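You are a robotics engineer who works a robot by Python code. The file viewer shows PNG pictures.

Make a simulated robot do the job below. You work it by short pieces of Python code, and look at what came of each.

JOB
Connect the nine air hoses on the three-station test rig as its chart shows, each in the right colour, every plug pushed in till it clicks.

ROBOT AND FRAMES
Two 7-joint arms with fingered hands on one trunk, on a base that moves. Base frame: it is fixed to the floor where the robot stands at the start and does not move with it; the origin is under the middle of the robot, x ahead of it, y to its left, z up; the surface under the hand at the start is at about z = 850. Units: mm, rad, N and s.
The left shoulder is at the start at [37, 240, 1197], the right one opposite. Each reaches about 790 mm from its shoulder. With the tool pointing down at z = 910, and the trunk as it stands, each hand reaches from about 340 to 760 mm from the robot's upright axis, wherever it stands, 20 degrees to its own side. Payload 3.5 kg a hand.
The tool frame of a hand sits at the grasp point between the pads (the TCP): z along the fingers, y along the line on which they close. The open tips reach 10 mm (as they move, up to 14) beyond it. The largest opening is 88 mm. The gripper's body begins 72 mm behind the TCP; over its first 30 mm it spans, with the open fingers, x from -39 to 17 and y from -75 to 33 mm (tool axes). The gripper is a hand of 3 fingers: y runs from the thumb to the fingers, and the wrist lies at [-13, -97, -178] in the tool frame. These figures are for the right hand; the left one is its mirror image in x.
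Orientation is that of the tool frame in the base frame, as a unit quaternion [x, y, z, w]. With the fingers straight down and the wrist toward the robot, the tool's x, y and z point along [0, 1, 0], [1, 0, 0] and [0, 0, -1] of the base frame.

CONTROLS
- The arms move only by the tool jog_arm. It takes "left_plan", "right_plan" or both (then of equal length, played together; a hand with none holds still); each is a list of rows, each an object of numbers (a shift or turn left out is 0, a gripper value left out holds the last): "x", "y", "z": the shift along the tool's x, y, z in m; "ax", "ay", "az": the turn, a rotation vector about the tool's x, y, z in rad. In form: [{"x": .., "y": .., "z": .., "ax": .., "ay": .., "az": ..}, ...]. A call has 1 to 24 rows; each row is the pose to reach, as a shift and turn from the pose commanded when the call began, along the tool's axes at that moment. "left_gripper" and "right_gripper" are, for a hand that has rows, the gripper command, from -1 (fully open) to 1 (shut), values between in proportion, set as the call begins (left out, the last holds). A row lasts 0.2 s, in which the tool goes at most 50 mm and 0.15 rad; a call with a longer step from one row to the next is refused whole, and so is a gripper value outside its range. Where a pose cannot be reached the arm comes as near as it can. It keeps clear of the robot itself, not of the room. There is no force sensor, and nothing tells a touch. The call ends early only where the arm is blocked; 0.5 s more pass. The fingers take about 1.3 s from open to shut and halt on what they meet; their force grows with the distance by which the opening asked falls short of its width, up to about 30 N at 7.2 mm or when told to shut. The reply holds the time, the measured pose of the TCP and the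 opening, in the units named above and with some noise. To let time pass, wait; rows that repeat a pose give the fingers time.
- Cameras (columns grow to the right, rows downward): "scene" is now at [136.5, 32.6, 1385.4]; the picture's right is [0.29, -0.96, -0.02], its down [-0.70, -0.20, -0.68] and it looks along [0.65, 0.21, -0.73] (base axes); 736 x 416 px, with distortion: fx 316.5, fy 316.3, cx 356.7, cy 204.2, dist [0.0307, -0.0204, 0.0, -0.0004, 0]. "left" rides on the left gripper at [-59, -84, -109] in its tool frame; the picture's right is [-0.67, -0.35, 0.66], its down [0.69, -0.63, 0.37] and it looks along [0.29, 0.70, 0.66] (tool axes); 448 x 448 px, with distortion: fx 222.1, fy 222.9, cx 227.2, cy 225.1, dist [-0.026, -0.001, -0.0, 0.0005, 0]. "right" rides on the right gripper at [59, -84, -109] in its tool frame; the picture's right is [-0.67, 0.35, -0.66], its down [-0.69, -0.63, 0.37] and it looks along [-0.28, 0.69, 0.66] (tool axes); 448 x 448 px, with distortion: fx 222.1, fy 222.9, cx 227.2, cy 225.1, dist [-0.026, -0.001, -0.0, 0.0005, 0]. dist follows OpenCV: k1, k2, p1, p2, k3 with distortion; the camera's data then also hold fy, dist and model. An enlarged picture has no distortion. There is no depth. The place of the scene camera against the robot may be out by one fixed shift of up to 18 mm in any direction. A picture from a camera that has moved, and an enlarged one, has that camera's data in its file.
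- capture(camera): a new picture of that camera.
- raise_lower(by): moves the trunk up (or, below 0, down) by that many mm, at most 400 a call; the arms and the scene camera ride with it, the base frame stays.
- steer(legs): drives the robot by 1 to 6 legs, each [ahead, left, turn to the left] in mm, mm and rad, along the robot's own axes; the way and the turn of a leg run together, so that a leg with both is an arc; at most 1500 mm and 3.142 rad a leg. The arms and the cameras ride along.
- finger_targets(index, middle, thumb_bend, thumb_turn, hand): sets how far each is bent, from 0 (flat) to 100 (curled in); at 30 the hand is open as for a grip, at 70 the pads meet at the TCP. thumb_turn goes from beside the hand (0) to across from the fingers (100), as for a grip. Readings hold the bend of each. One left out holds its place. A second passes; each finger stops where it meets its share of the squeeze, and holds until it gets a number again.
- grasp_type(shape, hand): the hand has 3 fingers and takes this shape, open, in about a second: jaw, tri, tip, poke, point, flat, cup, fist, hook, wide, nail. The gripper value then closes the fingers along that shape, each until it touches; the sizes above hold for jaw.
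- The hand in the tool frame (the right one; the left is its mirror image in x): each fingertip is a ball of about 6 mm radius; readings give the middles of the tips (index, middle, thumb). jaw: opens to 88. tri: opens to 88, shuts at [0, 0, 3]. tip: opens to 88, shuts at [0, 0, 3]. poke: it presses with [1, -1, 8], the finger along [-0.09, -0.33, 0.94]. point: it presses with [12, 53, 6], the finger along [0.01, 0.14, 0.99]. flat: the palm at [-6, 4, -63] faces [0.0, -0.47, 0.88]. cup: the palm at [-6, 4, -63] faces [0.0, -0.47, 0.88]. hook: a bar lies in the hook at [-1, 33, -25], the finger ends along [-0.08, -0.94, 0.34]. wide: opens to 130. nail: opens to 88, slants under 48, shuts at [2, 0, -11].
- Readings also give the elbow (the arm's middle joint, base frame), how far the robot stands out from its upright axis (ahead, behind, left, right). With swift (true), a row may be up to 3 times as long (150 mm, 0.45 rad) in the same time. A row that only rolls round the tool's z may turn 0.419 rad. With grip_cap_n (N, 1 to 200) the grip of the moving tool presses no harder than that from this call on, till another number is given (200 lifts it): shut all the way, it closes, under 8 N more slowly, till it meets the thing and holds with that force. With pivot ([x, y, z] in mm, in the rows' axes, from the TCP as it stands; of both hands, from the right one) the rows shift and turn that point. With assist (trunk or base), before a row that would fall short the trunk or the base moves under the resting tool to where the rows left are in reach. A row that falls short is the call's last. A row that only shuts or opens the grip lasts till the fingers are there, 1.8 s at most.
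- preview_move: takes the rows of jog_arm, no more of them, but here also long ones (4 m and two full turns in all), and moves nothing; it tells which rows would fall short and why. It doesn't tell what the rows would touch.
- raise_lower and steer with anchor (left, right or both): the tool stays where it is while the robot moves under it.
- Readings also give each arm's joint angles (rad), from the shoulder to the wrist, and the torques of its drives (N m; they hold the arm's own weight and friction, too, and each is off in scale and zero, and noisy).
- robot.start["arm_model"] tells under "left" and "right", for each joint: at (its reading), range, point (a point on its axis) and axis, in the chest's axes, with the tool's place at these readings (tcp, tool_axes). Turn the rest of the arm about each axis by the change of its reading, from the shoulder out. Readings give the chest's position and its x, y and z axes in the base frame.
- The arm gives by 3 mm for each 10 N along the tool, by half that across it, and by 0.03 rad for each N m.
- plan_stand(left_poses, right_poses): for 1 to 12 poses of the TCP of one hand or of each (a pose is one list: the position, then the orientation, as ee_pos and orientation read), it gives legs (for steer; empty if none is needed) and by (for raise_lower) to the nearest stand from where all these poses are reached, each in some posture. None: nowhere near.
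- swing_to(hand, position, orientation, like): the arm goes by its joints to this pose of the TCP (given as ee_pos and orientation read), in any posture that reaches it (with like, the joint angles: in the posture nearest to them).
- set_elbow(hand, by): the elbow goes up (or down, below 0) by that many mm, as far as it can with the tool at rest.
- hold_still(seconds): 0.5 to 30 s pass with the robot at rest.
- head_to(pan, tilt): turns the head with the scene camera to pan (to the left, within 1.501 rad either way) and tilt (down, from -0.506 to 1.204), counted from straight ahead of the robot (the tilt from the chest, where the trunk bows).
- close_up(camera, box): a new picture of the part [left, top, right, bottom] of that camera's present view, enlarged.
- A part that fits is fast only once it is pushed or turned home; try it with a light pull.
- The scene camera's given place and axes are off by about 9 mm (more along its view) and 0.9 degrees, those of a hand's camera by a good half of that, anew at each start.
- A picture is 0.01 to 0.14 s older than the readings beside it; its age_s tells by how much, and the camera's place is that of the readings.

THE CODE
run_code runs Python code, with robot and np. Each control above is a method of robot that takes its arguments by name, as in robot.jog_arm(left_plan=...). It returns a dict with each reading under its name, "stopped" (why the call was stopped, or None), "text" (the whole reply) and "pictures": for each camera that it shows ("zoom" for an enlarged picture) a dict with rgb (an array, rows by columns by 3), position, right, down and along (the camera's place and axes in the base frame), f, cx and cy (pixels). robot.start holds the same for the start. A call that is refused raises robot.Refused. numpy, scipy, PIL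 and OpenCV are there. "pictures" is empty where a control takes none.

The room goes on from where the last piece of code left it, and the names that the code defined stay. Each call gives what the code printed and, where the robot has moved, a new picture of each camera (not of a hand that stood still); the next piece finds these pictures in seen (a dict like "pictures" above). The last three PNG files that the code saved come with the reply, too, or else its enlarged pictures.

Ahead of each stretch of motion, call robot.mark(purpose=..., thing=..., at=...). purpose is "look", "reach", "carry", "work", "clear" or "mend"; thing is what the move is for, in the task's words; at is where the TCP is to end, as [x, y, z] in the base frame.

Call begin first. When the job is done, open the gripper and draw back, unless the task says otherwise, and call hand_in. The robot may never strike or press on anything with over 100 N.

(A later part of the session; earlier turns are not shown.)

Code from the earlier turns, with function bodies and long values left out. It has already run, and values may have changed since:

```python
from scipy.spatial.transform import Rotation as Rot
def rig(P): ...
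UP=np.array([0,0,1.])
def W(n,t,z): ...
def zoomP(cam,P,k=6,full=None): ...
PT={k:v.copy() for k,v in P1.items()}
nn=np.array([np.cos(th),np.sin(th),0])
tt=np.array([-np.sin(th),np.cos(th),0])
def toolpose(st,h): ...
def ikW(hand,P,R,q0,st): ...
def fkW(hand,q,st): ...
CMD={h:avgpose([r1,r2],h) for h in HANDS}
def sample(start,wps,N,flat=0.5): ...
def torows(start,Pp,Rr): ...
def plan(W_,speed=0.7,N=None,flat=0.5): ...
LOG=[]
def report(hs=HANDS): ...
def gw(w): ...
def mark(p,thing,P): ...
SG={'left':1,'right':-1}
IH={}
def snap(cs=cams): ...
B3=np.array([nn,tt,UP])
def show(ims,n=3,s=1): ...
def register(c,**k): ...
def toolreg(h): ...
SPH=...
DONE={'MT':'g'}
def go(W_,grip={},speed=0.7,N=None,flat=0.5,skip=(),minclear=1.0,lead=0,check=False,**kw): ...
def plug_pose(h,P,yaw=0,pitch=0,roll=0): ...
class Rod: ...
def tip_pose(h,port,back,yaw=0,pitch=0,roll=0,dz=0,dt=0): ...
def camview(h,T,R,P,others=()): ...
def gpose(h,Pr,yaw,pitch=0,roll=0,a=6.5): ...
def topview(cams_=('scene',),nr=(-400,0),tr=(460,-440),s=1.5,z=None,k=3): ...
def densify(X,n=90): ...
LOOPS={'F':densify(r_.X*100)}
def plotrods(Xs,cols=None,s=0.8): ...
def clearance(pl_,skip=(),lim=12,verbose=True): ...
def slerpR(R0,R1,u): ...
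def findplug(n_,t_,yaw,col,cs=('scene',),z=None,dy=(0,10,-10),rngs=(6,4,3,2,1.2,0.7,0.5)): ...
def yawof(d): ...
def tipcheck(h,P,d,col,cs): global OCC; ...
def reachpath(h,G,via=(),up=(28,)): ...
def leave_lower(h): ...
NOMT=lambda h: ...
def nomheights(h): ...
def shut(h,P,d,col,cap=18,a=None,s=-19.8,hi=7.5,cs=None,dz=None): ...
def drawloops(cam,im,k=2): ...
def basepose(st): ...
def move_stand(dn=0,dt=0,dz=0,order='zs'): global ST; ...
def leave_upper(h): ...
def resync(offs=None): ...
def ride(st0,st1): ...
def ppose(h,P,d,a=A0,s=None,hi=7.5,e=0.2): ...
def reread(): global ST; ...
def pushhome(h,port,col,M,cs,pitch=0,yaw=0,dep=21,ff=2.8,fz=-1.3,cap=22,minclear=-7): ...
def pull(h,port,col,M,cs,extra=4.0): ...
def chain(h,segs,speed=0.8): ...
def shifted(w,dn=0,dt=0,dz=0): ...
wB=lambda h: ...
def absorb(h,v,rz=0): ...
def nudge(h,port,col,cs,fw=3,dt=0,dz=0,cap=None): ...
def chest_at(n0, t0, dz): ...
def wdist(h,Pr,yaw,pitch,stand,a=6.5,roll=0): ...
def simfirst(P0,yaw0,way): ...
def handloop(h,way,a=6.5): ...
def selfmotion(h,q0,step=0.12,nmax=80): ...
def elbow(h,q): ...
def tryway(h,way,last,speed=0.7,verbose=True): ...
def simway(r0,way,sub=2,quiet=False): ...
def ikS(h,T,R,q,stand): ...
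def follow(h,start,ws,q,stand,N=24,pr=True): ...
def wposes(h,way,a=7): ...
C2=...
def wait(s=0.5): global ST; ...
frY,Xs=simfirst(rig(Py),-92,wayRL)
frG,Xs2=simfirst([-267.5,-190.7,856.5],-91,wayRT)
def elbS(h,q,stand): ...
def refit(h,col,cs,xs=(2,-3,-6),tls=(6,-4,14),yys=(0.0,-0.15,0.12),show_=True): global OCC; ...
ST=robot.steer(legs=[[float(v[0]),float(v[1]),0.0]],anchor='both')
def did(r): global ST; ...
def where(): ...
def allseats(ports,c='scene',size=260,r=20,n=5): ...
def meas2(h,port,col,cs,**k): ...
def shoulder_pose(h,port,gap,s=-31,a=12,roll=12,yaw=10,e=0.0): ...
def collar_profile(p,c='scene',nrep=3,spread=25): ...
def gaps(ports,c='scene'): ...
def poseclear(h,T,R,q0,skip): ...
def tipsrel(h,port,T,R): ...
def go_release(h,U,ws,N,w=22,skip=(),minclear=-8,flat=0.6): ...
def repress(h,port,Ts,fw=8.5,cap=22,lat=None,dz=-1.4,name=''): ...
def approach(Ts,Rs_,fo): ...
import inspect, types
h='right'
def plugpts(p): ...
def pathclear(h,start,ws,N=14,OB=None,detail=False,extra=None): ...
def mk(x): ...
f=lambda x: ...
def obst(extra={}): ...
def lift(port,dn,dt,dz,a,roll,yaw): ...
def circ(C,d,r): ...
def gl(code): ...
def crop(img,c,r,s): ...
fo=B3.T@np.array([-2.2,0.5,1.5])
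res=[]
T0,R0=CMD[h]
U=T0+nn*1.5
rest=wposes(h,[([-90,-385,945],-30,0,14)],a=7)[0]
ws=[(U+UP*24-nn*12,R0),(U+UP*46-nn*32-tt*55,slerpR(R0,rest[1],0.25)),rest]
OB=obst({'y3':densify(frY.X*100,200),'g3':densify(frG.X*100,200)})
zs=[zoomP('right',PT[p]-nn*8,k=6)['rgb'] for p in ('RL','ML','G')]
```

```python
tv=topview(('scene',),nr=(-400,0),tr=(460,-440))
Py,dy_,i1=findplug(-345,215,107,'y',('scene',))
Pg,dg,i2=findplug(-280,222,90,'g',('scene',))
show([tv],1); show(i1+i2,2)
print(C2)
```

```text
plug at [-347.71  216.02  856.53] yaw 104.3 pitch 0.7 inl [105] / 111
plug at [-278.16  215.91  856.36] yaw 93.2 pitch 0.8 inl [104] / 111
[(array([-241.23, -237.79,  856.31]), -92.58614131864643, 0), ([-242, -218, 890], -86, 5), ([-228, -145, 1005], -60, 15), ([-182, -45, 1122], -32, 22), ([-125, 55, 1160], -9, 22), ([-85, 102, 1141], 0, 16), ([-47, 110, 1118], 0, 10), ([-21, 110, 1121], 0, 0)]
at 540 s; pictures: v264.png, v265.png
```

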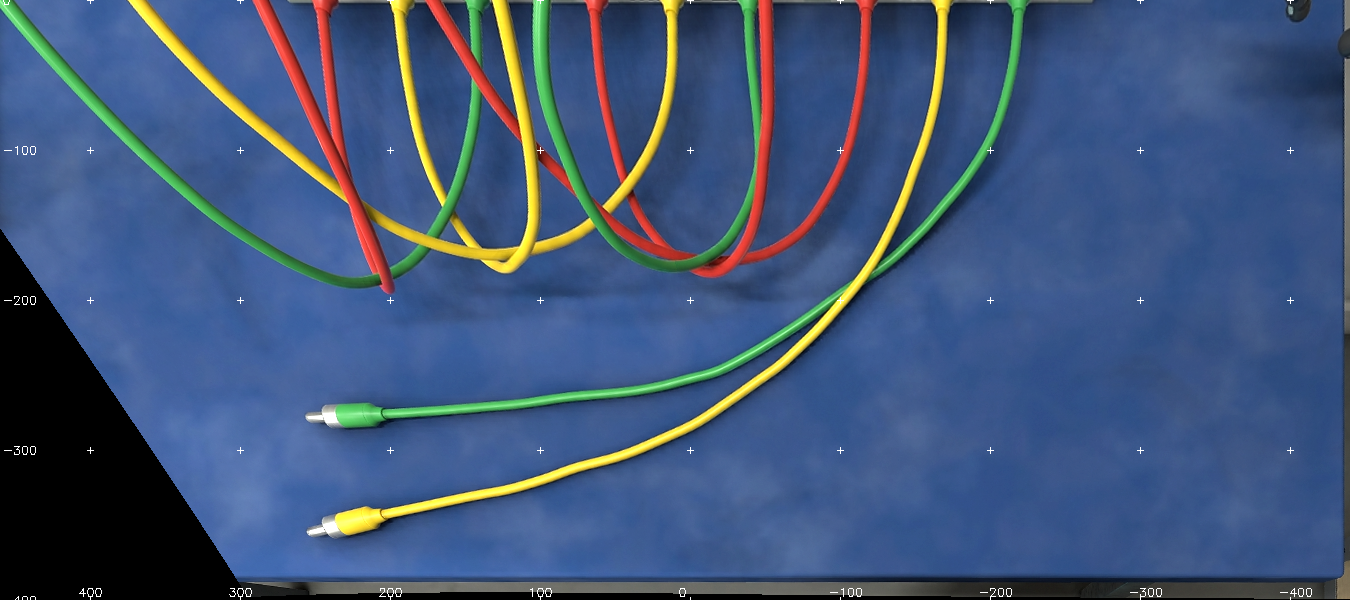

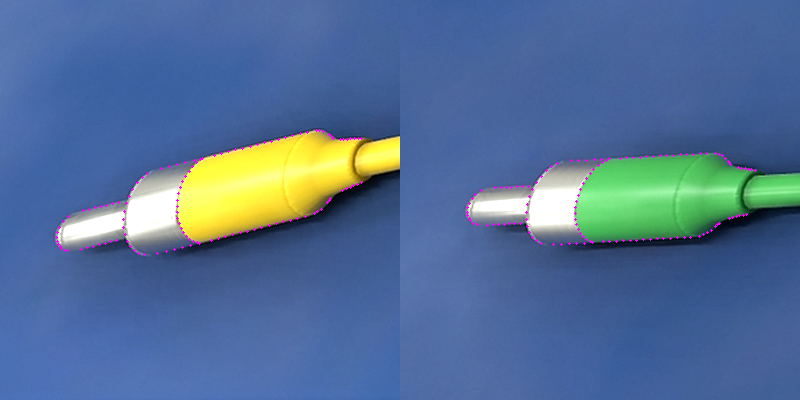

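```python
Y2=[(rig(Py),yawof(dy_),0),([-343,197,890],97,5),([-300,105,1003],70,15),([-228,-25,1118],42,22),([-148,-152,1162],14,22),([-90,-210,1143],1,16),([-47,-220,1118],0,10),([-21,-220,1121],0,0)]
rY,Xs=simway(frY,Y2)
print(handloop('left',Y2))
for dz in (140,160,180): print(dz,[wdist('left',p,y,pt,(-594.7,-194.3,dz)) for p,y,pt in Y2])
plotrods(Xs)
```

```text
[-345.  207.  873.] [101.   2.] load [-0.1  3.4  0. ] F 118.0 {'F': 65, 'D': 48, 'B': 126, 'G': 67, 'A': 126, 'C': 127, 'E': 119}
[-343.  197.  890.] [97.  5.] load [-0.2  4.5  0.1] F 125.0 {'F': 72, 'D': 48, 'B': 130, 'G': 73, 'A': 122, 'C': 129, 'E': 126}
[-322.  151.  946.] [84. 10.] load [-1.2  7.4  0.8] F 142.0 {'F': 100, 'D': 48, 'B': 110, 'G': 95, 'A': 89, 'C': 116, 'E': 133}
[-300.  105. 1003.] [70. 15.] load [-0.9  9.2  1.7] F 149.0 {'F': 104, 'D': 48, 'B': 84, 'G': 103, 'A': 89, 'C': 105, 'E': 131}
[-264.   40. 1060.] [56. 18.] load [-1.5 10.6  3.1] F 156.0 {'F': 86, 'D': 48, 'B': 111, 'G': 111, 'A': 145, 'C': 100, 'E': 114}
[-228.  -25. 1118.] [42. 22.] load [-1.  11.9  4.5] F 174.0 {'F': 83, 'D': 48, 'B': 170, 'G': 103, 'A': 222, 'C': 146, 'E': 104}
[-188.  -88. 1140.] [28. 22.] load [-2.  11.3  5.7] F 175.0 {'F': 85, 'D': 48, 'B': 170, 'G': 92, 'A': 291, 'C': 198, 'E': 117}
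[-148. -152. 1162.] [14. 22.] load [-2.6 10.1  6.9] F 171.0 {'F': 122, 'D': 48, 'B': 170, 'G': 86, 'A': 292, 'C': 263, 'E': 166}
[-119. -181. 1152.] [ 8. 19.] load [-3.1  9.   7.4] F 166.0 {'F': 122, 'D': 48, 'B': 170, 'G': 87, 'A': 292, 'C': 280, 'E': 186}
[ -90. -210. 1143.] [ 1. 16.] load [-3.4  8.1  7.9] F 161.0 {'F': 122, 'D': 48, 'B': 170, 'G': 103, 'A': 292, 'C': 286, 'E': 205}
[ -68. -215. 1130.] [ 0. 13.] load [-4.   7.7  7.8] F 158.0 {'F': 122, 'D': 48, 'B': 170, 'G': 94, 'A': 292, 'C': 281, 'E': 200}
[ -47. -220. 1118.] [ 0. 10.] load [-4.8  7.5  7.7] F 155.0 {'F': 122, 'D': 48, 'B': 170, 'G': 85, 'A': 292, 'C': 275, 'E': 193}
[ -34. -220. 1120.] [0. 5.] load [-4.6  8.4  7.8] F 155.0 {'F': 122, 'D': 48, 'B': 170, 'G': 82, 'A': 292, 'C': 272, 'E': 190}
[ -21. -220. 1121.] [0. 0.] load [-4.4  9.3  7.9] F 183.0 {'F': 122, 'D': 48, 'B': 170, 'G': 79, 'A': 292, 'C': 269, 'E': 187}
[69, 45, 62, 68, 72, 73, 74]
140 [363, 330, 245, 251, 365, 468, 531, 585]
160 [382, 349, 262, 260, 370, 472, 537, 590]
180 [401, 367, 279, 270, 375, 478, 543, 596]
at 540 s; pictures: none, as the robot has not moved
```

```python
G2=[(rig(Pg),yawof(dg),0),([-279,197,890],87,5),([-262,122,1005],62,15),([-208,12,1122],35,22),([-138,-102,1162],11,22),([-87,-157,1142],0,16),([-47,-165,1118],0,10),([-21,-165,1121],0,0)]
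def densway(way,k=4):
    out=[]
    for (p0,y0,t0_),(p1,y1,t1_) in zip(way[:-1],way[1:]):
        for u in np.arange(k)/k: out.append((np.array(p0)*(1-u)+np.array(p1)*u,y0*(1-u)+y1*u,t0_*(1-u)+t1_*u))
    return out+[way[-1]]
for n0 in (-595,-615,-635):
    for t0 in (-194,-230,-260,-290,-320):
        for dz in (120,150,175):
            a=[wdist('left',p,y,pt,(n0,t0,dz)) for p,y,pt in densway(Y2)]; b=[wdist('left',p,y,pt,(n0,t0,dz)) for p,y,pt in densway(G2)]
            print((n0,t0,dz),min(a),a[0],max(a),'|',min(b),b[0],max(b))
```

```text
(-595, -194, 120) 223 345 581 | 253 385 568
(-595, -194, 150) 242 373 588 | 268 410 575
(-595, -194, 175) 259 396 595 | 282 432 582
(-595, -230, 120) 225 361 572 | 260 401 561
(-595, -230, 150) 243 388 579 | 273 426 568
(-595, -230, 175) 259 410 586 | 286 447 575
(-595, -260, 120) 231 377 565 | 268 416 558
(-595, -260, 150) 247 402 572 | 281 440 565
(-595, -260, 175) 261 424 579 | 292 461 572
(-595, -290, 120) 239 394 561 | 279 433 556
(-595, -290, 150) 253 418 568 | 290 456 563
(-595, -290, 175) 267 439 575 | 300 476 570
(-595, -320, 120) 249 413 558 | 292 451 556
(-595, -320, 150) 262 436 565 | 301 473 563
(-595, -320, 175) 274 456 572 | 311 492 570
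(-615, -194, 120) 240 354 600 | 271 396 587
(-615, -194, 150) 259 381 607 | 287 421 594
(-615, -194, 175) 276 404 614 | 300 443 601
(-615, -230, 120) 244 370 591 | 278 412 581
(-615, -230, 150) 261 396 598 | 292 436 588
(-615, -230, 175) 277 418 605 | 305 457 595
(-615, -260, 120) 249 385 585 | 286 427 578
(-615, -260, 150) 265 410 592 | 299 450 585
(-615, -260, 175) 279 432 599 | 310 470 592
(-615, -290, 120) 257 402 581 | 296 443 576
(-615, -290, 150) 271 426 588 | 308 466 583
(-615, -290, 175) 285 447 595 | 318 485 590
(-615, -320, 120) 267 420 577 | 309 461 576
(-615, -320, 150) 280 443 585 | 319 483 583
(-615, -320, 175) 292 463 592 | 329 502 590
(-635, -194, 120) 258 364 620 | 290 408 607
(-635, -194, 150) 277 391 626 | 305 433 614
(-635, -194, 175) 293 413 633 | 319 454 620
(-635, -230, 120) 262 379 611 | 297 423 601
(-635, -230, 150) 279 405 617 | 311 447 608
(-635, -230, 175) 294 427 624 | 323 468 615
(-635, -260, 120) 267 394 605 | 305 438 598
(-635, -260, 150) 284 419 612 | 317 461 605
(-635, -260, 175) 297 440 619 | 329 481 612
(-635, -290, 120) 276 411 600 | 315 454 596
(-635, -290, 150) 289 434 607 | 326 476 603
(-635, -290, 175) 303 455 614 | 337 496 610
(-635, -320, 120) 285 429 597 | 327 471 596
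(-635, -320, 150) 298 451 604 | 337 493 603
(-635, -320, 175) 310 471 611 | 346 512 610
at 540 s; pictures: none, as the robot has not moved
```

```python
print(SG)
Ra=gpose('left',[0,0,0],0,0,0)[1]; Rb=gpose('left',[0,0,0],0,0,10)[1]; print('hand roll +10 = rotvec',np.degrees(Rot.from_matrix(Rb@Ra.T).as_rotvec()))
def densway(way,k=4):
    out=[]
    for a,b in zip(way[:-1],way[1:]):
        for u in np.arange(k)/k: out.append((np.array(a[0])*(1-u)+np.array(b[0])*u,)+tuple(np.array(a[1:])*(1-u)+np.array(b[1:])*u))
    return out+[way[-1]]
def wd(way,stand,a=6.5): return [wdist('left',w[0],w[1],w[2],stand,a,roll=w[3] if len(w)>3 else 0) for w in way]
Y3=[(rig(Py),yawof(dy_),0,0),([-343,197,890],97,5,0),([-305,80,975],70,11,0),([-262,-50,1060],42,17,0),([-190,-150,1135],18,21,3),([-120,-200,1155],4,20,7),([-84,-216,1141],0,16,10),([-47,-220,1118],0,10,10),([-21,-220,1121],0,0,10)]
for st_ in [(-594.7,-194.3,160),(-594.7,-194.3,180),(-594.7,-250,170)]:
    print(st_,wd(Y3,st_),min(wd(densway(Y3),st_)))
print(handloop('left',[w[:3] for w in Y3]))
sgn=np.sign(Rot.from_matrix(Rb@Ra.T).as_rotvec()[0])
rY,Xs=simway(frY,[(w[0],w[1],w[2],sgn*w[3]) for w in Y3])
```

```text
{'left': 1, 'right': -1}
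hand roll +10 = rotvec [-10.   0.   0.]
(-594.7, -194.3, 160) [382, 349, 277, 263, 330, 423, 479, 534, 584] 260
(-594.7, -194.3, 180) [401, 367, 295, 276, 337, 429, 486, 541, 591] 275
(-594.7, -250, 170) [414, 380, 297, 262, 318, 412, 470, 525, 577] 262
[69, 50, 46, 65, 81, 82, 74, 74]
[-345.  207.  873.] [101.   2.  -0.] load [-0.1  3.4  0. ] F 118.0 {'F': 65, 'D': 48, 'B': 126, 'G': 67, 'A': 126, 'C': 127, 'E': 119}
[-343.  197.  890.] [97.  5. -0.] load [-0.2  4.5  0.1] F 125.0 {'F': 72, 'D': 48, 'B': 130, 'G': 73, 'A': 122, 'C': 129, 'E': 126}
[-324.  138.  932.] [84.  8. -0.] load [-1.9  6.9  0.7] F 143.0 {'F': 113, 'D': 48, 'B': 113, 'G': 105, 'A': 93, 'C': 116, 'E': 136}
[-305.   80.  975.] [70. 11. -0.] load [-2.5  8.3  1.6] F 148.0 {'F': 106, 'D': 48, 'B': 86, 'G': 122, 'A': 103, 'C': 97, 'E': 123}
[-284.   15. 1018.] [56. 14. -0.] load [-2.6  9.   2.9] F 147.0 {'F': 75, 'D': 48, 'B': 119, 'G': 132, 'A': 159, 'C': 108, 'E': 101}
[-262.  -50. 1060.] [42. 17. -0.] load [-1.8  9.7  4.4] F 148.0 {'F': 68, 'D': 48, 'B': 170, 'G': 119, 'A': 230, 'C': 156, 'E': 105}
[-226. -100. 1098.] [30. 19. -2.] load [-1.4 10.6  5.6] F 160.0 {'F': 90, 'D': 48, 'B': 170, 'G': 88, 'A': 289, 'C': 201, 'E': 124}
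[-190. -150. 1135.] [18. 21. -3.] load [-1.5 10.8  6.9] F 171.0 {'F': 122, 'D': 48, 'B': 170, 'G': 88, 'A': 292, 'C': 256, 'E': 165}
[-155. -175. 1145.] [11. 20. -5.] load [-2.3  9.6  7.5] F 168.0 {'F': 122, 'D': 48, 'B': 170, 'G': 90, 'A': 292, 'C': 281, 'E': 183}
[-120. -200. 1155.] [ 4. 20. -7.] load [-2.9  8.6  8. ] F 165.0 {'F': 122, 'D': 48, 'B': 170, 'G': 105, 'A': 292, 'C': 291, 'E': 206}
[-102. -208. 1148.] [ 2. 18. -8.] load [-3.1  8.   8.3] F 168.0 {'F': 122, 'D': 48, 'B': 170, 'G': 106, 'A': 292, 'C': 289, 'E': 209}
[ -84. -216. 1141.] [  0.  16. -10.] load [-3.5  7.7  8.4] F 166.0 {'F': 122, 'D': 48, 'B': 170, 'G': 102, 'A': 292, 'C': 286, 'E': 205}
[ -66. -218. 1130.] [  0.  13. -10.] load [-4.4  7.9  8.2] F 160.0 {'F': 122, 'D': 48, 'B': 170, 'G': 92, 'A': 292, 'C': 279, 'E': 198}
[ -47. -220. 1118.] [  0.  10. -10.] load [-5.1  7.9  8.1] F 159.0 {'F': 122, 'D': 48, 'B': 170, 'G': 82, 'A': 292, 'C': 272, 'E': 190}
[ -34. -220. 1120.] [  0.   5. -10.] load [-4.9  8.7  8.1] F 158.0 {'F': 122, 'D': 48, 'B': 170, 'G': 79, 'A': 292, 'C': 269, 'E': 186}
[ -21. -220. 1121.] [  0.   0. -10.] load [-4.7  9.6  8.2] F 186.0 {'F': 122, 'D': 48, 'B': 170, 'G': 75, 'A': 292, 'C': 266, 'E': 183}
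at 540 s; pictures: none, as the robot has not moved
```

```python
def handloop(h,way,a=6.5):
    out=[]
    for w0,w1 in zip(way[:-1],way[1:]):
        m=1e9
        for w in densway([w0,w1],5):
            T,R=gpose(h,w[0],w[1],w[2],w[3] if len(w)>3 else 0,a)
            for n,c,r_ in SPH:
                q=T+R@(np.array(c)*[SG[h],1,1]); m=min(m,min(np.linalg.norm(L-q,axis=1).min() for L in LOOPS.values())-r_-3)
        out.append(int(m))
    return out
Y4=[(rig(Py),yawof(dy_),0,0),([-343,197,890],97,5,0),([-292,85,965],68,9,-8),([-238,-35,1050],40,14,-12),([-176,-140,1128],17,19,-4),([-118,-198,1153],4,20,5),([-84,-216,1141],0,16,10),([-47,-220,1118],0,10,12),([-21,-220,1121],0,0,12),([-12,-220,1121],0,0,12)]
G4=[(rig(Pg),yawof(dg),0,0),([-279,197,890],87,5,0),([-268,110,985],62,11,-5),([-218,5,1085],36,17,-7),([-155,-95,1145],14,21,-2),([-110,-146,1154],3,19,5),([-82,-162,1140],0,16,8),([-47,-165,1118],0,10,10),([-21,-165,1121],0,0,10),([-12,-165,1121],0,0,10)]
for st_ in [(-594.7,-194.3,120),(-594.7,-194.3,140),(-594.7,-194.3,160),(-594.7,-250,140),(-594.7,-250,160),(-594.7,-280,160),(-585,-280,175)]:
    print(st_,wd(Y4,st_),min(wd(densway(Y4),st_)),'|',min(wd(densway(G4),st_)),max(wd(G4,st_)))
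print(handloop('left',Y4),handloop('left',G4))
rY,Xs=simway(frY,[(w[0],w[1],w[2],-w[3]) for w in Y4[:-1]])
# true limits of the arm
qq=np.array(ST['left_joint angles'])
for q4 in (0.035,0.3,0.5,0.7,2.2,2.35,2.513):
    qq[3]=q4; pts=fkW('left',qq,ST)[2]; T,R=fkW('left',qq,ST)[:2]; w_=T+R@[13,-97,-178]; C=np.array(ST['chest axes']); C=C if C.shape==(3,3) else C.reshape(3,3)
    print(q4,np.linalg.norm(w_-(np.array(ST['chest position'])+C.T@[39.5,239,1.4])).round(0))
```

```text
(-594.7, -194.3, 120) [345, 312, 271, 289, 343, 416, 469, 522, 573, 581] 268 | 269 572
(-594.7, -194.3, 140) [363, 330, 286, 298, 348, 420, 473, 527, 578, 587] 283 | 280 577
(-594.7, -194.3, 160) [382, 349, 303, 309, 354, 425, 479, 534, 584, 592] 297 | 292 583
(-594.7, -250, 140) [388, 354, 298, 290, 332, 405, 461, 516, 568, 576] 285 | 287 571
(-594.7, -250, 160) [406, 371, 313, 300, 338, 410, 467, 523, 574, 582] 297 | 297 577
(-594.7, -280, 160) [421, 386, 323, 300, 333, 405, 462, 519, 570, 579] 300 | 302 577
(-585, -280, 175) [430, 395, 328, 300, 329, 401, 458, 515, 566, 575] 300 | 301 572
[69, 40, 21, 33, 69, 77, 62, 62, 63] [10, -5, 29, 36, 49, 38, 17, 17, 18]
[-345.  207.  873.] [101.   2.   0.] load [-0.1  3.4  0. ] F 118.0 {'F': 65, 'D': 48, 'B': 126, 'G': 67, 'A': 126, 'C': 127, 'E': 119}
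[-343.  197.  890.] [97.  5.  0.] load [-0.2  4.5  0.1] F 125.0 {'F': 72, 'D': 48, 'B': 130, 'G': 73, 'A': 122, 'C': 129, 'E': 126}
[-318.  141.  928.] [82.  7.  4.] load [-2.1  6.8  0.5] F 142.0 {'F': 113, 'D': 48, 'B': 108, 'G': 105, 'A': 87, 'C': 110, 'E': 131}
[-292.   85.  965.] [68.  9.  8.] load [-3.   8.   1.2] F 147.0 {'F': 99, 'D': 48, 'B': 70, 'G': 123, 'A': 89, 'C': 81, 'E': 110}
[-265.   25. 1008.] [54. 12. 10.] load [-3.4  8.6  2.3] F 145.0 {'F': 61, 'D': 48, 'B': 98, 'G': 127, 'A': 143, 'C': 85, 'E': 83}
[-238.  -35. 1050.] [40. 14. 12.] load [-2.9  9.1  3.6] F 144.0 {'F': 39, 'D': 48, 'B': 166, 'G': 107, 'A': 212, 'C': 129, 'E': 74}
[-207.  -88. 1089.] [28. 16.  8.] load [-2.3  9.9  5. ] F 154.0 {'F': 66, 'D': 48, 'B': 170, 'G': 73, 'A': 276, 'C': 182, 'E': 101}
[-176. -140. 1128.] [17. 19.  4.] load [-1.9 10.5  6.4] F 168.0 {'F': 109, 'D': 48, 'B': 170, 'G': 71, 'A': 292, 'C': 242, 'E': 149}
[-147. -169. 1140.] [10. 20. -0.] load [-2.6  9.5  7.2] F 167.0 {'F': 122, 'D': 48, 'B': 170, 'G': 80, 'A': 292, 'C': 274, 'E': 175}
[-118. -198. 1153.] [ 4. 20. -5.] load [-3.   8.5  7.9] F 165.0 {'F': 122, 'D': 48, 'B': 170, 'G': 102, 'A': 292, 'C': 289, 'E': 204}
[-101. -207. 1147.] [ 2. 18. -8.] load [-3.1  7.9  8.2] F 169.0 {'F': 122, 'D': 48, 'B': 170, 'G': 104, 'A': 292, 'C': 288, 'E': 208}
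[ -84. -216. 1141.] [  0.  16. -10.] load [-3.4  7.7  8.4] F 168.0 {'F': 122, 'D': 48, 'B': 170, 'G': 102, 'A': 292, 'C': 286, 'E': 205}
[ -66. -218. 1130.] [  0.  13. -11.] load [-4.3  7.8  8.2] F 160.0 {'F': 122, 'D': 48, 'B': 170, 'G': 92, 'A': 292, 'C': 280, 'E': 198}
[ -47. -220. 1118.] [  0.  10. -12.] load [-5.1  7.9  8.2] F 159.0 {'F': 122, 'D': 48, 'B': 170, 'G': 82, 'A': 292, 'C': 272, 'E': 190}
[ -34. -220. 1120.] [  0.   5. -12.] load [-5.   8.8  8.2] F 159.0 {'F': 122, 'D': 48, 'B': 170, 'G': 78, 'A': 292, 'C': 268, 'E': 186}
[ -21. -220. 1121.] [  0.   0. -12.] load [-4.8  9.7  8.3] F 186.0 {'F': 122, 'D': 48, 'B': 170, 'G': 74, 'A': 292, 'C': 265, 'E': 182}
0.035 588.0
0.3 589.0
0.5 582.0
0.7 570.0
2.2 314.0
2.35 276.0
2.513 233.0
at 540 s; pictures: none, as the robot has not moved
```

```python
st_=np.array([rig(np.r_[l['robot x, y, heading'][:2],0])[:2].tolist()+[l['chest position'][2]] for l in LOG if 'robot x, y, heading' in l])
print(np.unique(st_.round(-1),axis=0)[::2].tolist())
def chestnow():
    C=np.array(ST['chest axes']).reshape(3,3); return np.array(ST['chest position']),C.T
print(B3@chestnow()[1], rig(chestnow()[0]))
def virt(pose,stand):
    c,p=chest_at(*stand[:3]); hd=stand[3] if len(stand)>3 else 0
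    Rh=Rot.from_euler('z',hd,degrees=True).as_matrix(); c=np.r_[stand[0],stand[1],0]+Rh@(c-np.r_[stand[0],stand[1],0])
    Ch=B3.T@Rh@Rot.from_euler('y',p,degrees=True).as_matrix(); c0,C0=chestnow()
    Q=C0@Ch.T; return c0+Q@(pose[0]-W(*c)),Q@pose[1]
def vtest(h,ways,stand,pre=(),N=20):
    ws=[virt(w,stand) for w in ways]
    Ps,Rs,_=sample(ws[0],ws[1:],N,1.0)
    pre=[virt(w,stand) for w in pre]+[ws[0]]
    Ps=np.r_[[w[0] for w in pre],Ps]; Rs=np.r_[[w[1] for w in pre],Rs]
    return robot.preview_move(**{h+'_plan':torows(CMD[h],Ps,Rs)})['text'].split('\n')[0][:260]
wsY=wposes('left',Y4,a=6.5)
for s_ in [(-594.7,-194.3,120),(-570,-194.3,140),(-570,-250,140),(-570,-250,170),(-555,-250,170),(-570,-280,160)]:
    print(s_,min(wd(densway(Y4),s_)),max(wd(Y4,s_)),vtest('left',wsY,s_,pre=[(wsY[0][0]+UP*80,wsY[0][1])]))
```

```text
[[-600.0, -190.0, 1180.0], [-590.0, -190.0, 1180.0], [-590.0, -190.0, 1330.0], [-590.0, 0.0, 1200.0], [-570.0, 200.0, 1210.0], [-560.0, 70.0, 1210.0], [-560.0, 130.0, 1210.0]]
[[ 0.99  0.    0.1 ]
 [-0.    1.    0.  ]
 [-0.1  -0.    0.99]] [-588.95 -192.54 1183.7 ]
(-594.7, -194.3, 120) 268 581 every row is in reach
(-570, -194.3, 140) 262 563 every row is in reach
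(-570, -250, 140) 263 552 every row is in reach
(-570, -250, 170) 283 561 every row is in reach
(-555, -250, 170) 270 547 every row is in reach
(-570, -280, 160) 278 555 every row is in reach
at 540 s; pictures: scene
```

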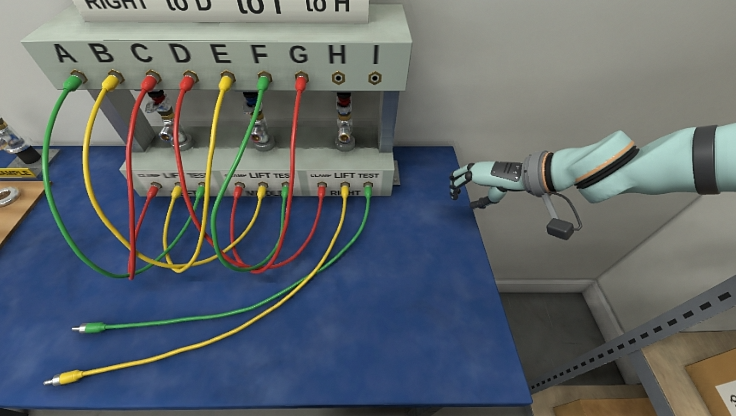

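```python
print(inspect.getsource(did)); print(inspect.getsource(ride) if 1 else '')
print('clock',ST['clock'])
mark('reach','yellow hose, plug for port I',ppose('left',Py,dy_)[0])
did(robot.raise_lower(by=125,anchor='left'))
where(); report()
print(B3@chestnow()[1], rig(chestnow()[0]))
```

```text
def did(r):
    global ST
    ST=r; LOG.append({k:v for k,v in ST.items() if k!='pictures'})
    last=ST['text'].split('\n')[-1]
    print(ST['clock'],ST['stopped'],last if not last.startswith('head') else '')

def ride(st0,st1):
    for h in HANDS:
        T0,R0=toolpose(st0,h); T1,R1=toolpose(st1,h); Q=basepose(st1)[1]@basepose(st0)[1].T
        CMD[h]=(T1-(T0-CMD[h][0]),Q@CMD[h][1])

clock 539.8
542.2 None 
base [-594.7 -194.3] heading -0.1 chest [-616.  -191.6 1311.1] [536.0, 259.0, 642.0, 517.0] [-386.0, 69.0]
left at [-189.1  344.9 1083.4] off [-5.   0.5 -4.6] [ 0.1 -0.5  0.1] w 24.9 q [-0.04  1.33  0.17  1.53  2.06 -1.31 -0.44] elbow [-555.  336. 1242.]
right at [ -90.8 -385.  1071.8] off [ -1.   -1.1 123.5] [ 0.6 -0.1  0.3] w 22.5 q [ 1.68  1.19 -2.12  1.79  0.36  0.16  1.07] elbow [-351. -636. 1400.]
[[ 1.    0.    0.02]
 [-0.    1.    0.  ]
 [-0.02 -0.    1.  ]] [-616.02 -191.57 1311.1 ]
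at 542 s; pictures: scene, right
```

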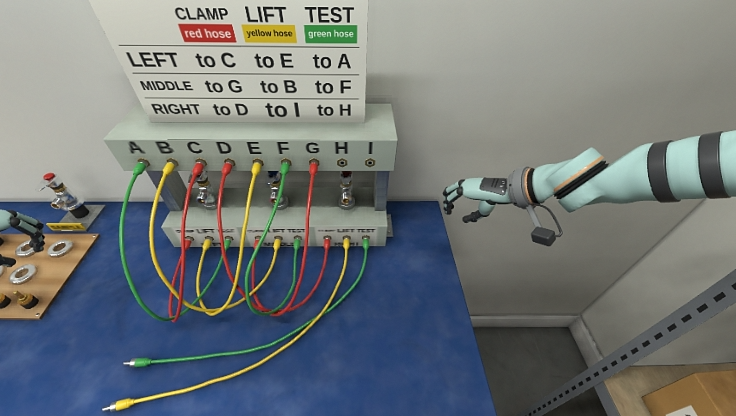

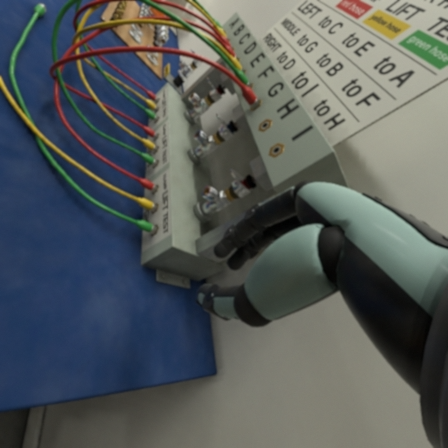

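```python
Tb,Rb=toolpose(LOG[-2],'left'); Ta,Ra=toolpose(LOG[-1],'left')
print('left before off',B3@(Tb-CMD['left'][0]),np.degrees(B3@Rot.from_matrix(Rb@CMD['left'][1].T).as_rotvec()),'moved',B3@(Ta-Tb),np.degrees(B3@Rot.from_matrix(Ra@Rb.T).as_rotvec()))
CMD['right']=(CMD['right'][0]+UP*125,CMD['right'][1])
snap(); h='left'
register('left',nmax=7); print('left toolreg off',B3@(toolreg('left')[0]-CMD['left'][0]))
Py2,dy2,i1=findplug(*rig(Py)[:2],yawof(dy_),'y',('scene',))
show(i1,1)
```

```text
left before off [-1.98  1.21 -3.1 ] [ 0.13 -0.46  0.06] moved [-2.99 -0.67 -1.5 ] [0. 0. 0.]
   reg left [('A', 28, (-0.2, 0.2)), ('B', 37, (-0.2, 0.3)), ('C', 38, (-0.1, 0.3)), ('D', 38, (-0.2, 0.2)), ('LC', 40, (-0.1, 0.3)), ('LL', 40, (-0.2, 0.2)), ('LT', 35, (-0.1, 0.3))] e [0.05 0.17 0.1 ] [-0.01  0.01  0.  ] res 0.09
left toolreg off [-3.16  0.42 -3.42]
plug at [-347.21  215.97  856.38] yaw 104.3 pitch 0.4 inl [107] / 117
at 542 s; pictures: v266.png
```

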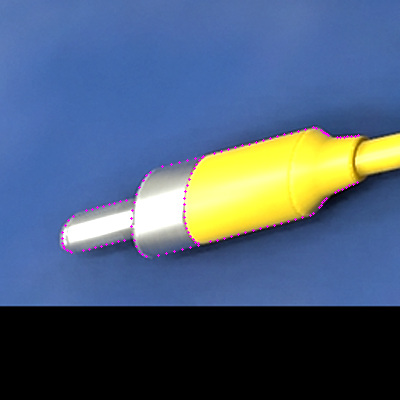

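```python
absorb('left',[-3.2,0.4,-3.4])
Py=(Py+Py2)/2
G=ppose(h,Py,dy_,np.radians(6),s=-18.6)
wsr=wposes(h,[([-290,285,1000],82,0,0),([-342,224,915],101,0,0)],a=6)+[(G[0]+UP*14,G[1])]
OB=obst({'g3':densify(frG.X*100,200)})
print(pathclear(h,CMD[h],wsr,24,OB,True))
pl_=plan({h:wsr}); print(len(pl_[h][0]),robot.preview_move(left_plan=torows(CMD[h],*pl_[h]))['text'][:200]); clearance(pl_)
wsY=wposes('left',Y4,a=6.5)
Ps,Rs,_=sample(CMD[h],wsr+[G],6,1.0); Ps2,Rs2,_=sample(G,wsY[1:],18,1.0)
print(robot.preview_move(left_plan=torows(CMD[h],np.r_[Ps,Ps2],np.r_[Rs,Rs2]))['text'][:300])
q=np.array(ST['left_joint angles'])
Ps,Rs,_=sample(CMD[h],wsr+[G],14,1.0); Ps2,Rs2,_=sample(G,wsY[1:],24,1.0)
for i,(T,R) in enumerate(zip(np.r_[Ps,Ps2],np.r_[Rs,Rs2])):
    q,ok=ikW(h,T,R,q,ST)
    if i%2: print(rig(T).round(0),ok,q.round(2),rig(fkW(h,q,ST)[2][3]).round(0))
```

```text
[(16.9, ('tip', 'table'), 23), (51.1, ('pip', 'loopg3'), 23), (53.8, ('tip', 'loopg3'), 23), (70.5, ('pip', 'loopA'), 17), (77.0, ('knuckle', 'loopA'), 18), (89.9, ('knuckle', 'loopg3'), 23), (92.0, ('palm', 'loopA'), 20), (96.3, ('thumbip', 'loopg3'), 23)]
12 every row is in reach
left fingertips at the last pose, as now bent (base frame): [[240.0, 311.0, 871.0], [231.0, 322.0, 873.0], [208.0, 291.0, 872.0]]
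every row is in reach
left fingertips at the last pose, as now bent (base frame): [[717.0, 33.0, 1126.0], [730.0, 40.0, 1128.0], [706.0, 68.0, 1120.0]]
[-221.  329. 1064.] True [-0.27  1.32  0.27  1.72  1.89 -1.14 -0.25] [-597.  341. 1244.]
[-253.  311. 1039.] True [-0.46  1.28  0.32  1.9   1.64 -1.01 -0.02] [-633.  336. 1240.]
[-281.  290. 1011.] True [-0.56  1.19  0.31  2.05  1.35 -0.98  0.27] [-661.  326. 1225.]
[-306.  266.  982.] True [-0.59  1.05  0.26  2.17  1.07 -1.05  0.54] [-685.  305. 1193.]
[-328.  239.  950.] True [-0.59  0.87  0.16  2.25  0.82 -1.16  0.74] [-706.  272. 1151.]
[-343.  222.  908.] True [-0.59  0.7   0.07  2.22  0.6  -1.17  0.81] [-719.  233. 1116.]
[-347.  218.  861.] True [-0.56  0.6  -0.    2.1   0.43 -1.07  0.79] [-720.  209. 1096.]
[-338.  187.  902.] True [-0.54  0.66 -0.06  2.26  0.47 -1.25  0.75] [-709.  222. 1101.]
[-319.  145.  932.] True [-0.4   0.7  -0.14  2.36  0.63 -1.48  0.72] [-670.  236. 1093.]
[-296.   97.  959.] True [-0.2   0.7  -0.24  2.4   0.8  -1.73  0.71] [-613.  236. 1078.]
[-275.   47.  993.] True [ 0.02  0.65 -0.34  2.43  1.   -2.    0.74] [-548.  223. 1067.]
[-253.   -4. 1028.] True [ 0.24  0.57 -0.45  2.41  1.19 -2.24  0.8 ] [-479.  195. 1065.]
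[-229.  -54. 1065.] True [ 0.46  0.49 -0.52  2.35  1.36 -2.38  0.82] [-416.  164. 1079.]
[-205. -100. 1101.] True [ 0.6   0.42 -0.52  2.28  1.38 -2.32  0.66] [-379.  135. 1094.]
[-176. -142. 1131.] True [ 0.69  0.33 -0.48  2.17  1.37 -2.17  0.4 ] [-356.  106. 1105.]
[-142. -181. 1151.] True [ 0.76  0.25 -0.4   1.99  1.38 -1.98  0.09] [-340.   80. 1115.]
[-101. -212. 1151.] True [ 0.81  0.18 -0.32  1.73  1.44 -1.79 -0.27] [-330.   56. 1123.]
[ -47. -221. 1121.] True [ 0.93  0.12 -0.23  1.31  1.53 -1.69 -0.51] [-310.   33. 1150.]
[ -12. -221. 1124.] True [ 1.15  0.11 -0.17  0.87  1.64 -1.71 -0.59] [-280.   11. 1209.]
at 542 s; pictures: scene
```

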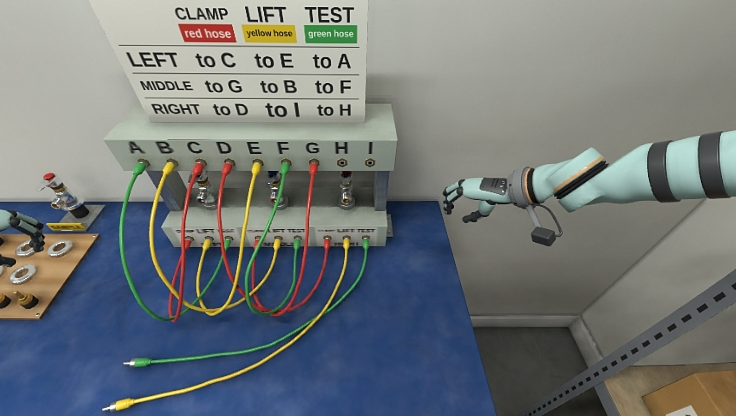

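```python
mark('reach','yellow hose, plug for port I',G[0])
go({h:wsr},grip={h:gw(26)},speed=0.7)
P1,d1,L,side,ims=tipcheck(h,Py,dy_,'y',('left',))
print(nomheights(h), 'tcp-G',B3@(toolreg(h)[0]-G[0]))
show(ims,2)
```

```text
left at [-344.8  216.6  874.7] off [ 2.4 -1.3 -0.2] [ 0.3 -0.5 -0.2] w 26.5 q [-0.57  0.57  0.03  2.14  0.46 -1.11  0.76] elbow [-718.  201. 1093.]
plug at [-347.5   215.22  856.88] yaw 104.8 pitch 1.0 inl [49] / 50
   in tool [-2.6 -3.9 16.9] [ 0.99 -0.01  0.1 ] | s [-24.9 -11.1 -19.2] side [ 23.5  23.3 -15.8] above [12.9 14.9 15.6] e=14.6 heights [20.9 23.1 23.2]
[21.41 23.77 23.2 ] tcp-G [ 3.12 -1.24 13.16]
at 546 s; pictures: scene, left, v267.png
```

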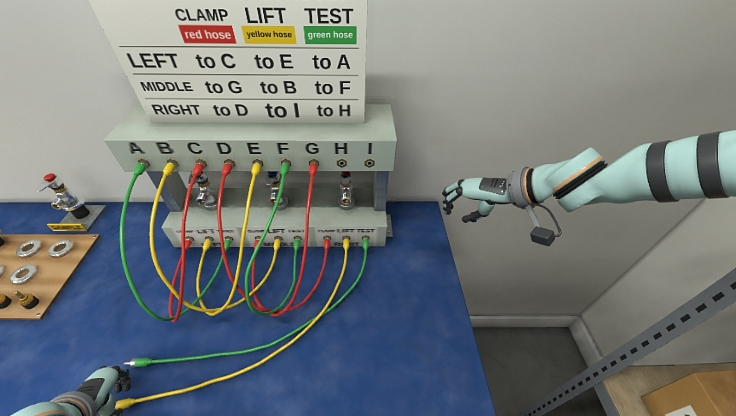

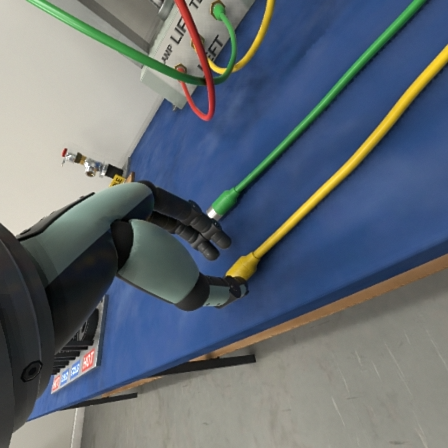

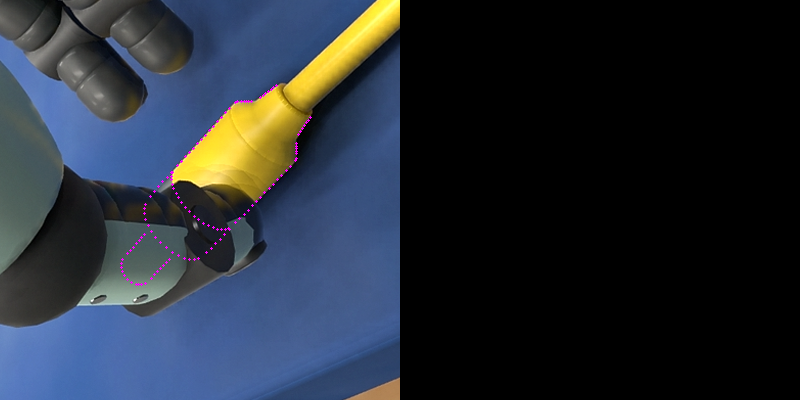

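```python
T0,R0=CMD[h]; cor=-nn*3.6+tt*0.2
go({h:[(T0+cor*0.85-UP*4,R0),(T0+cor-UP*13.6,R0)]},N=3,minclear=-5)
P1,d1,L,side,ims=tipcheck(h,Py,dy_,'y',('left',))
print(nomheights(h), 'tcp-G',B3@(toolreg(h)[0]-G[0]))
show(ims,2)
```

```text
left at [-349.1  218.   860.8] off [ 1.6 -0.1 -0.5] [ 0.3 -0.5 -0.2] w 26.5 q [-0.58  0.56  0.02  2.11  0.42 -1.06  0.74] elbow [-726.  198. 1094.]
plug at [-347.65  215.11  856.65] yaw 104.4 pitch 0.5 inl [51] / 56
   in tool [-2.4  0.4  4.2] [ 0.99 -0.    0.11] | s [-23.6  -9.9 -18.3] side [ 19.2  18.9 -20.1] above [0.2 2.4 2.9] e=2.0 heights [ 8.  10.2 10.3]
[7.51 9.87 9.3 ] tcp-G [-1.4  -1.14  0.24]
at 547 s; pictures: scene, left, v268.png
```

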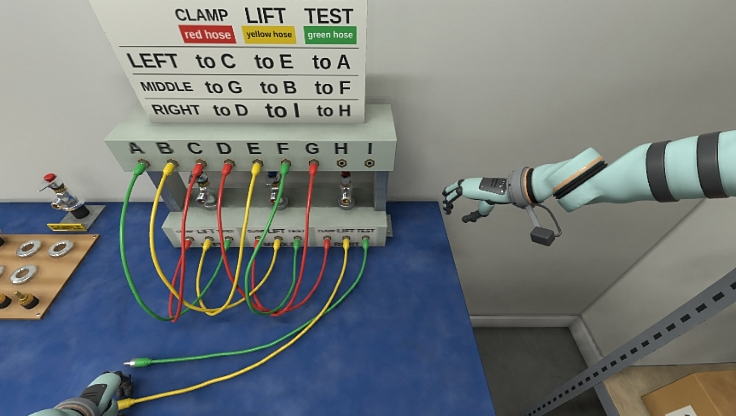

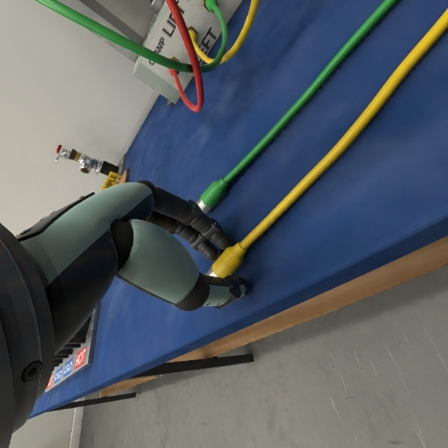

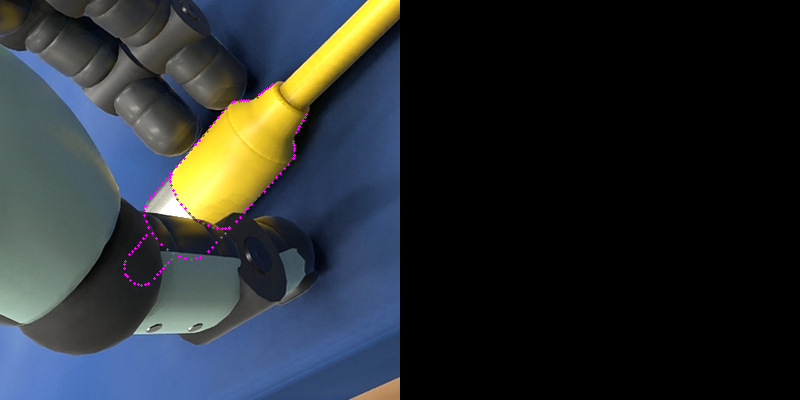

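```python
O,d,ims=shut(h,P1,d1,'y',cap=22,s=-18.6,cs=('left',),dz=-0.5); print(IH[h]); show(ims,2)
```

```text
correct along 0.0 side 0.0 dz -0.5
left at [-349.3  216.3  859.9] off [ 1.5 -1.8 -0.9] [ 0.4 -0.6 -0.3] w 10.6 q [-0.58  0.56  0.02  2.1   0.42 -1.06  0.74] elbow [-724.  196. 1091.]
   fit 27.1 of 30; next other pose [(23.6, array([ 1.5,  0.1, -1.6]))]
left holds at [-348.55  216.41  855.03] yaw 105.3 pitch 0.5 inl {'left': 28} w 10.6
   in tool [-1.7 -1.7  4.7] [ 0.99 -0.02  0.11] | s [-24.7 -10.1 -19.1] side [ 10.3  11.7 -10. ] above [1.2 3.3 3.5] e=2.7 heights [7.2 9.5 9.3]
   tips [[-5.2, 8.6, 3.1], [9.5, 9.8, 2.6], [0.2, -11.8, 1.4]] [6.6 9.  8.4]
(array([-1.69, -1.72,  4.67]), array([ 0.99, -0.02,  0.11]))
at 548 s; pictures: scene, left, v269.png
```

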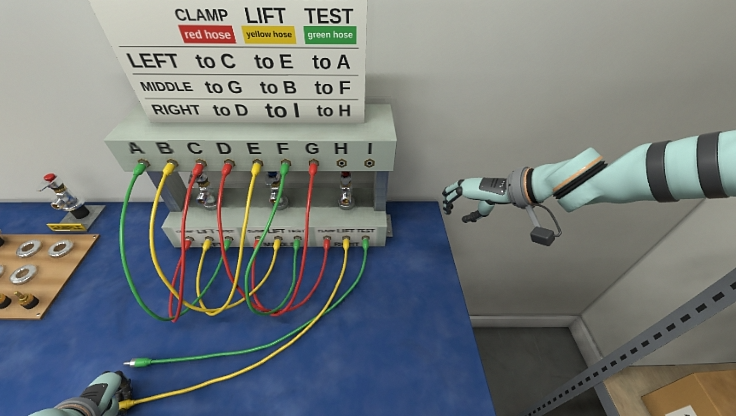

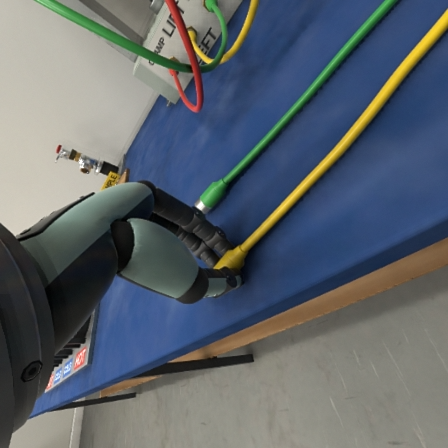

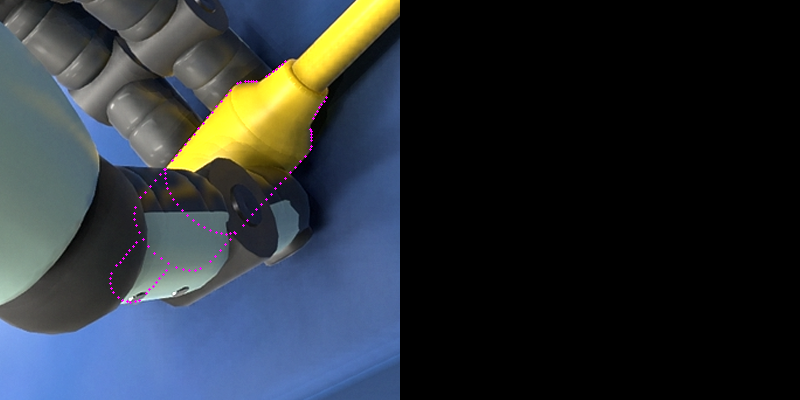

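```python
IH[h]=(np.array([-1.8,-1.5,3.2]),np.array([0.994,-0.02,0.11])/np.linalg.norm([0.994,-0.02,0.11]))
mark('carry','yellow hose, plug to port I',tip_pose(h,'I',12,0,10,12)[0])
fo=toolreg(h)[0]-CMD[h][0]
T,R=plug_pose(h,W(-344,200,886),98,4,0)
T0,R0=CMD[h]
go({h:[(T0+UP*8,R0),(T-fo,R)]},N=4,lead=1,minclear=-5)
O,d,ims=refit(h,'y',('left','scene')); print(ST['left_fingertips']); show(ims,2)
```

```text
left at [-343.8  200.4  890. ] off [ 2.4 -1.3 -0.4] [ 0.2 -0.7  0.2] w 8.0 q [-0.57  0.61 -0.    2.22  0.46 -1.16  0.7 ] elbow [-722.  208. 1098.]
refit [(43, array([-0.9, -0.5,  5.6]), array([0.99, 0.02, 0.13])), (43, array([-0.8, -0.5,  5.5]), array([0.99, 0.02, 0.13])), (42, array([-1.2, -1.4,  4.6]), array([ 1.  , -0.07,  0.04])), (33, array([-0.2, -1.1,  5. ]), array([ 1.  , -0.04,  0.04]))] [22, 26]
plug at [-344.06  200.39  884.24] yaw 95.8 pitch 2.9
   in tool [-0.9 -0.6  5.8] [0.99 0.02 0.13] | s [-28.4 -10.6 -20.3] side [  9.7  10.1 -10.4] above [3.  4.5 4.3] e=3.9 heights [37.8 40.2 39.4]
[[-8.3, 9.0, 1.8], [9.5, 9.8, 2.6], [0.4, -11.0, 1.6]]
at 549 s; pictures: scene, left, v270.png
```

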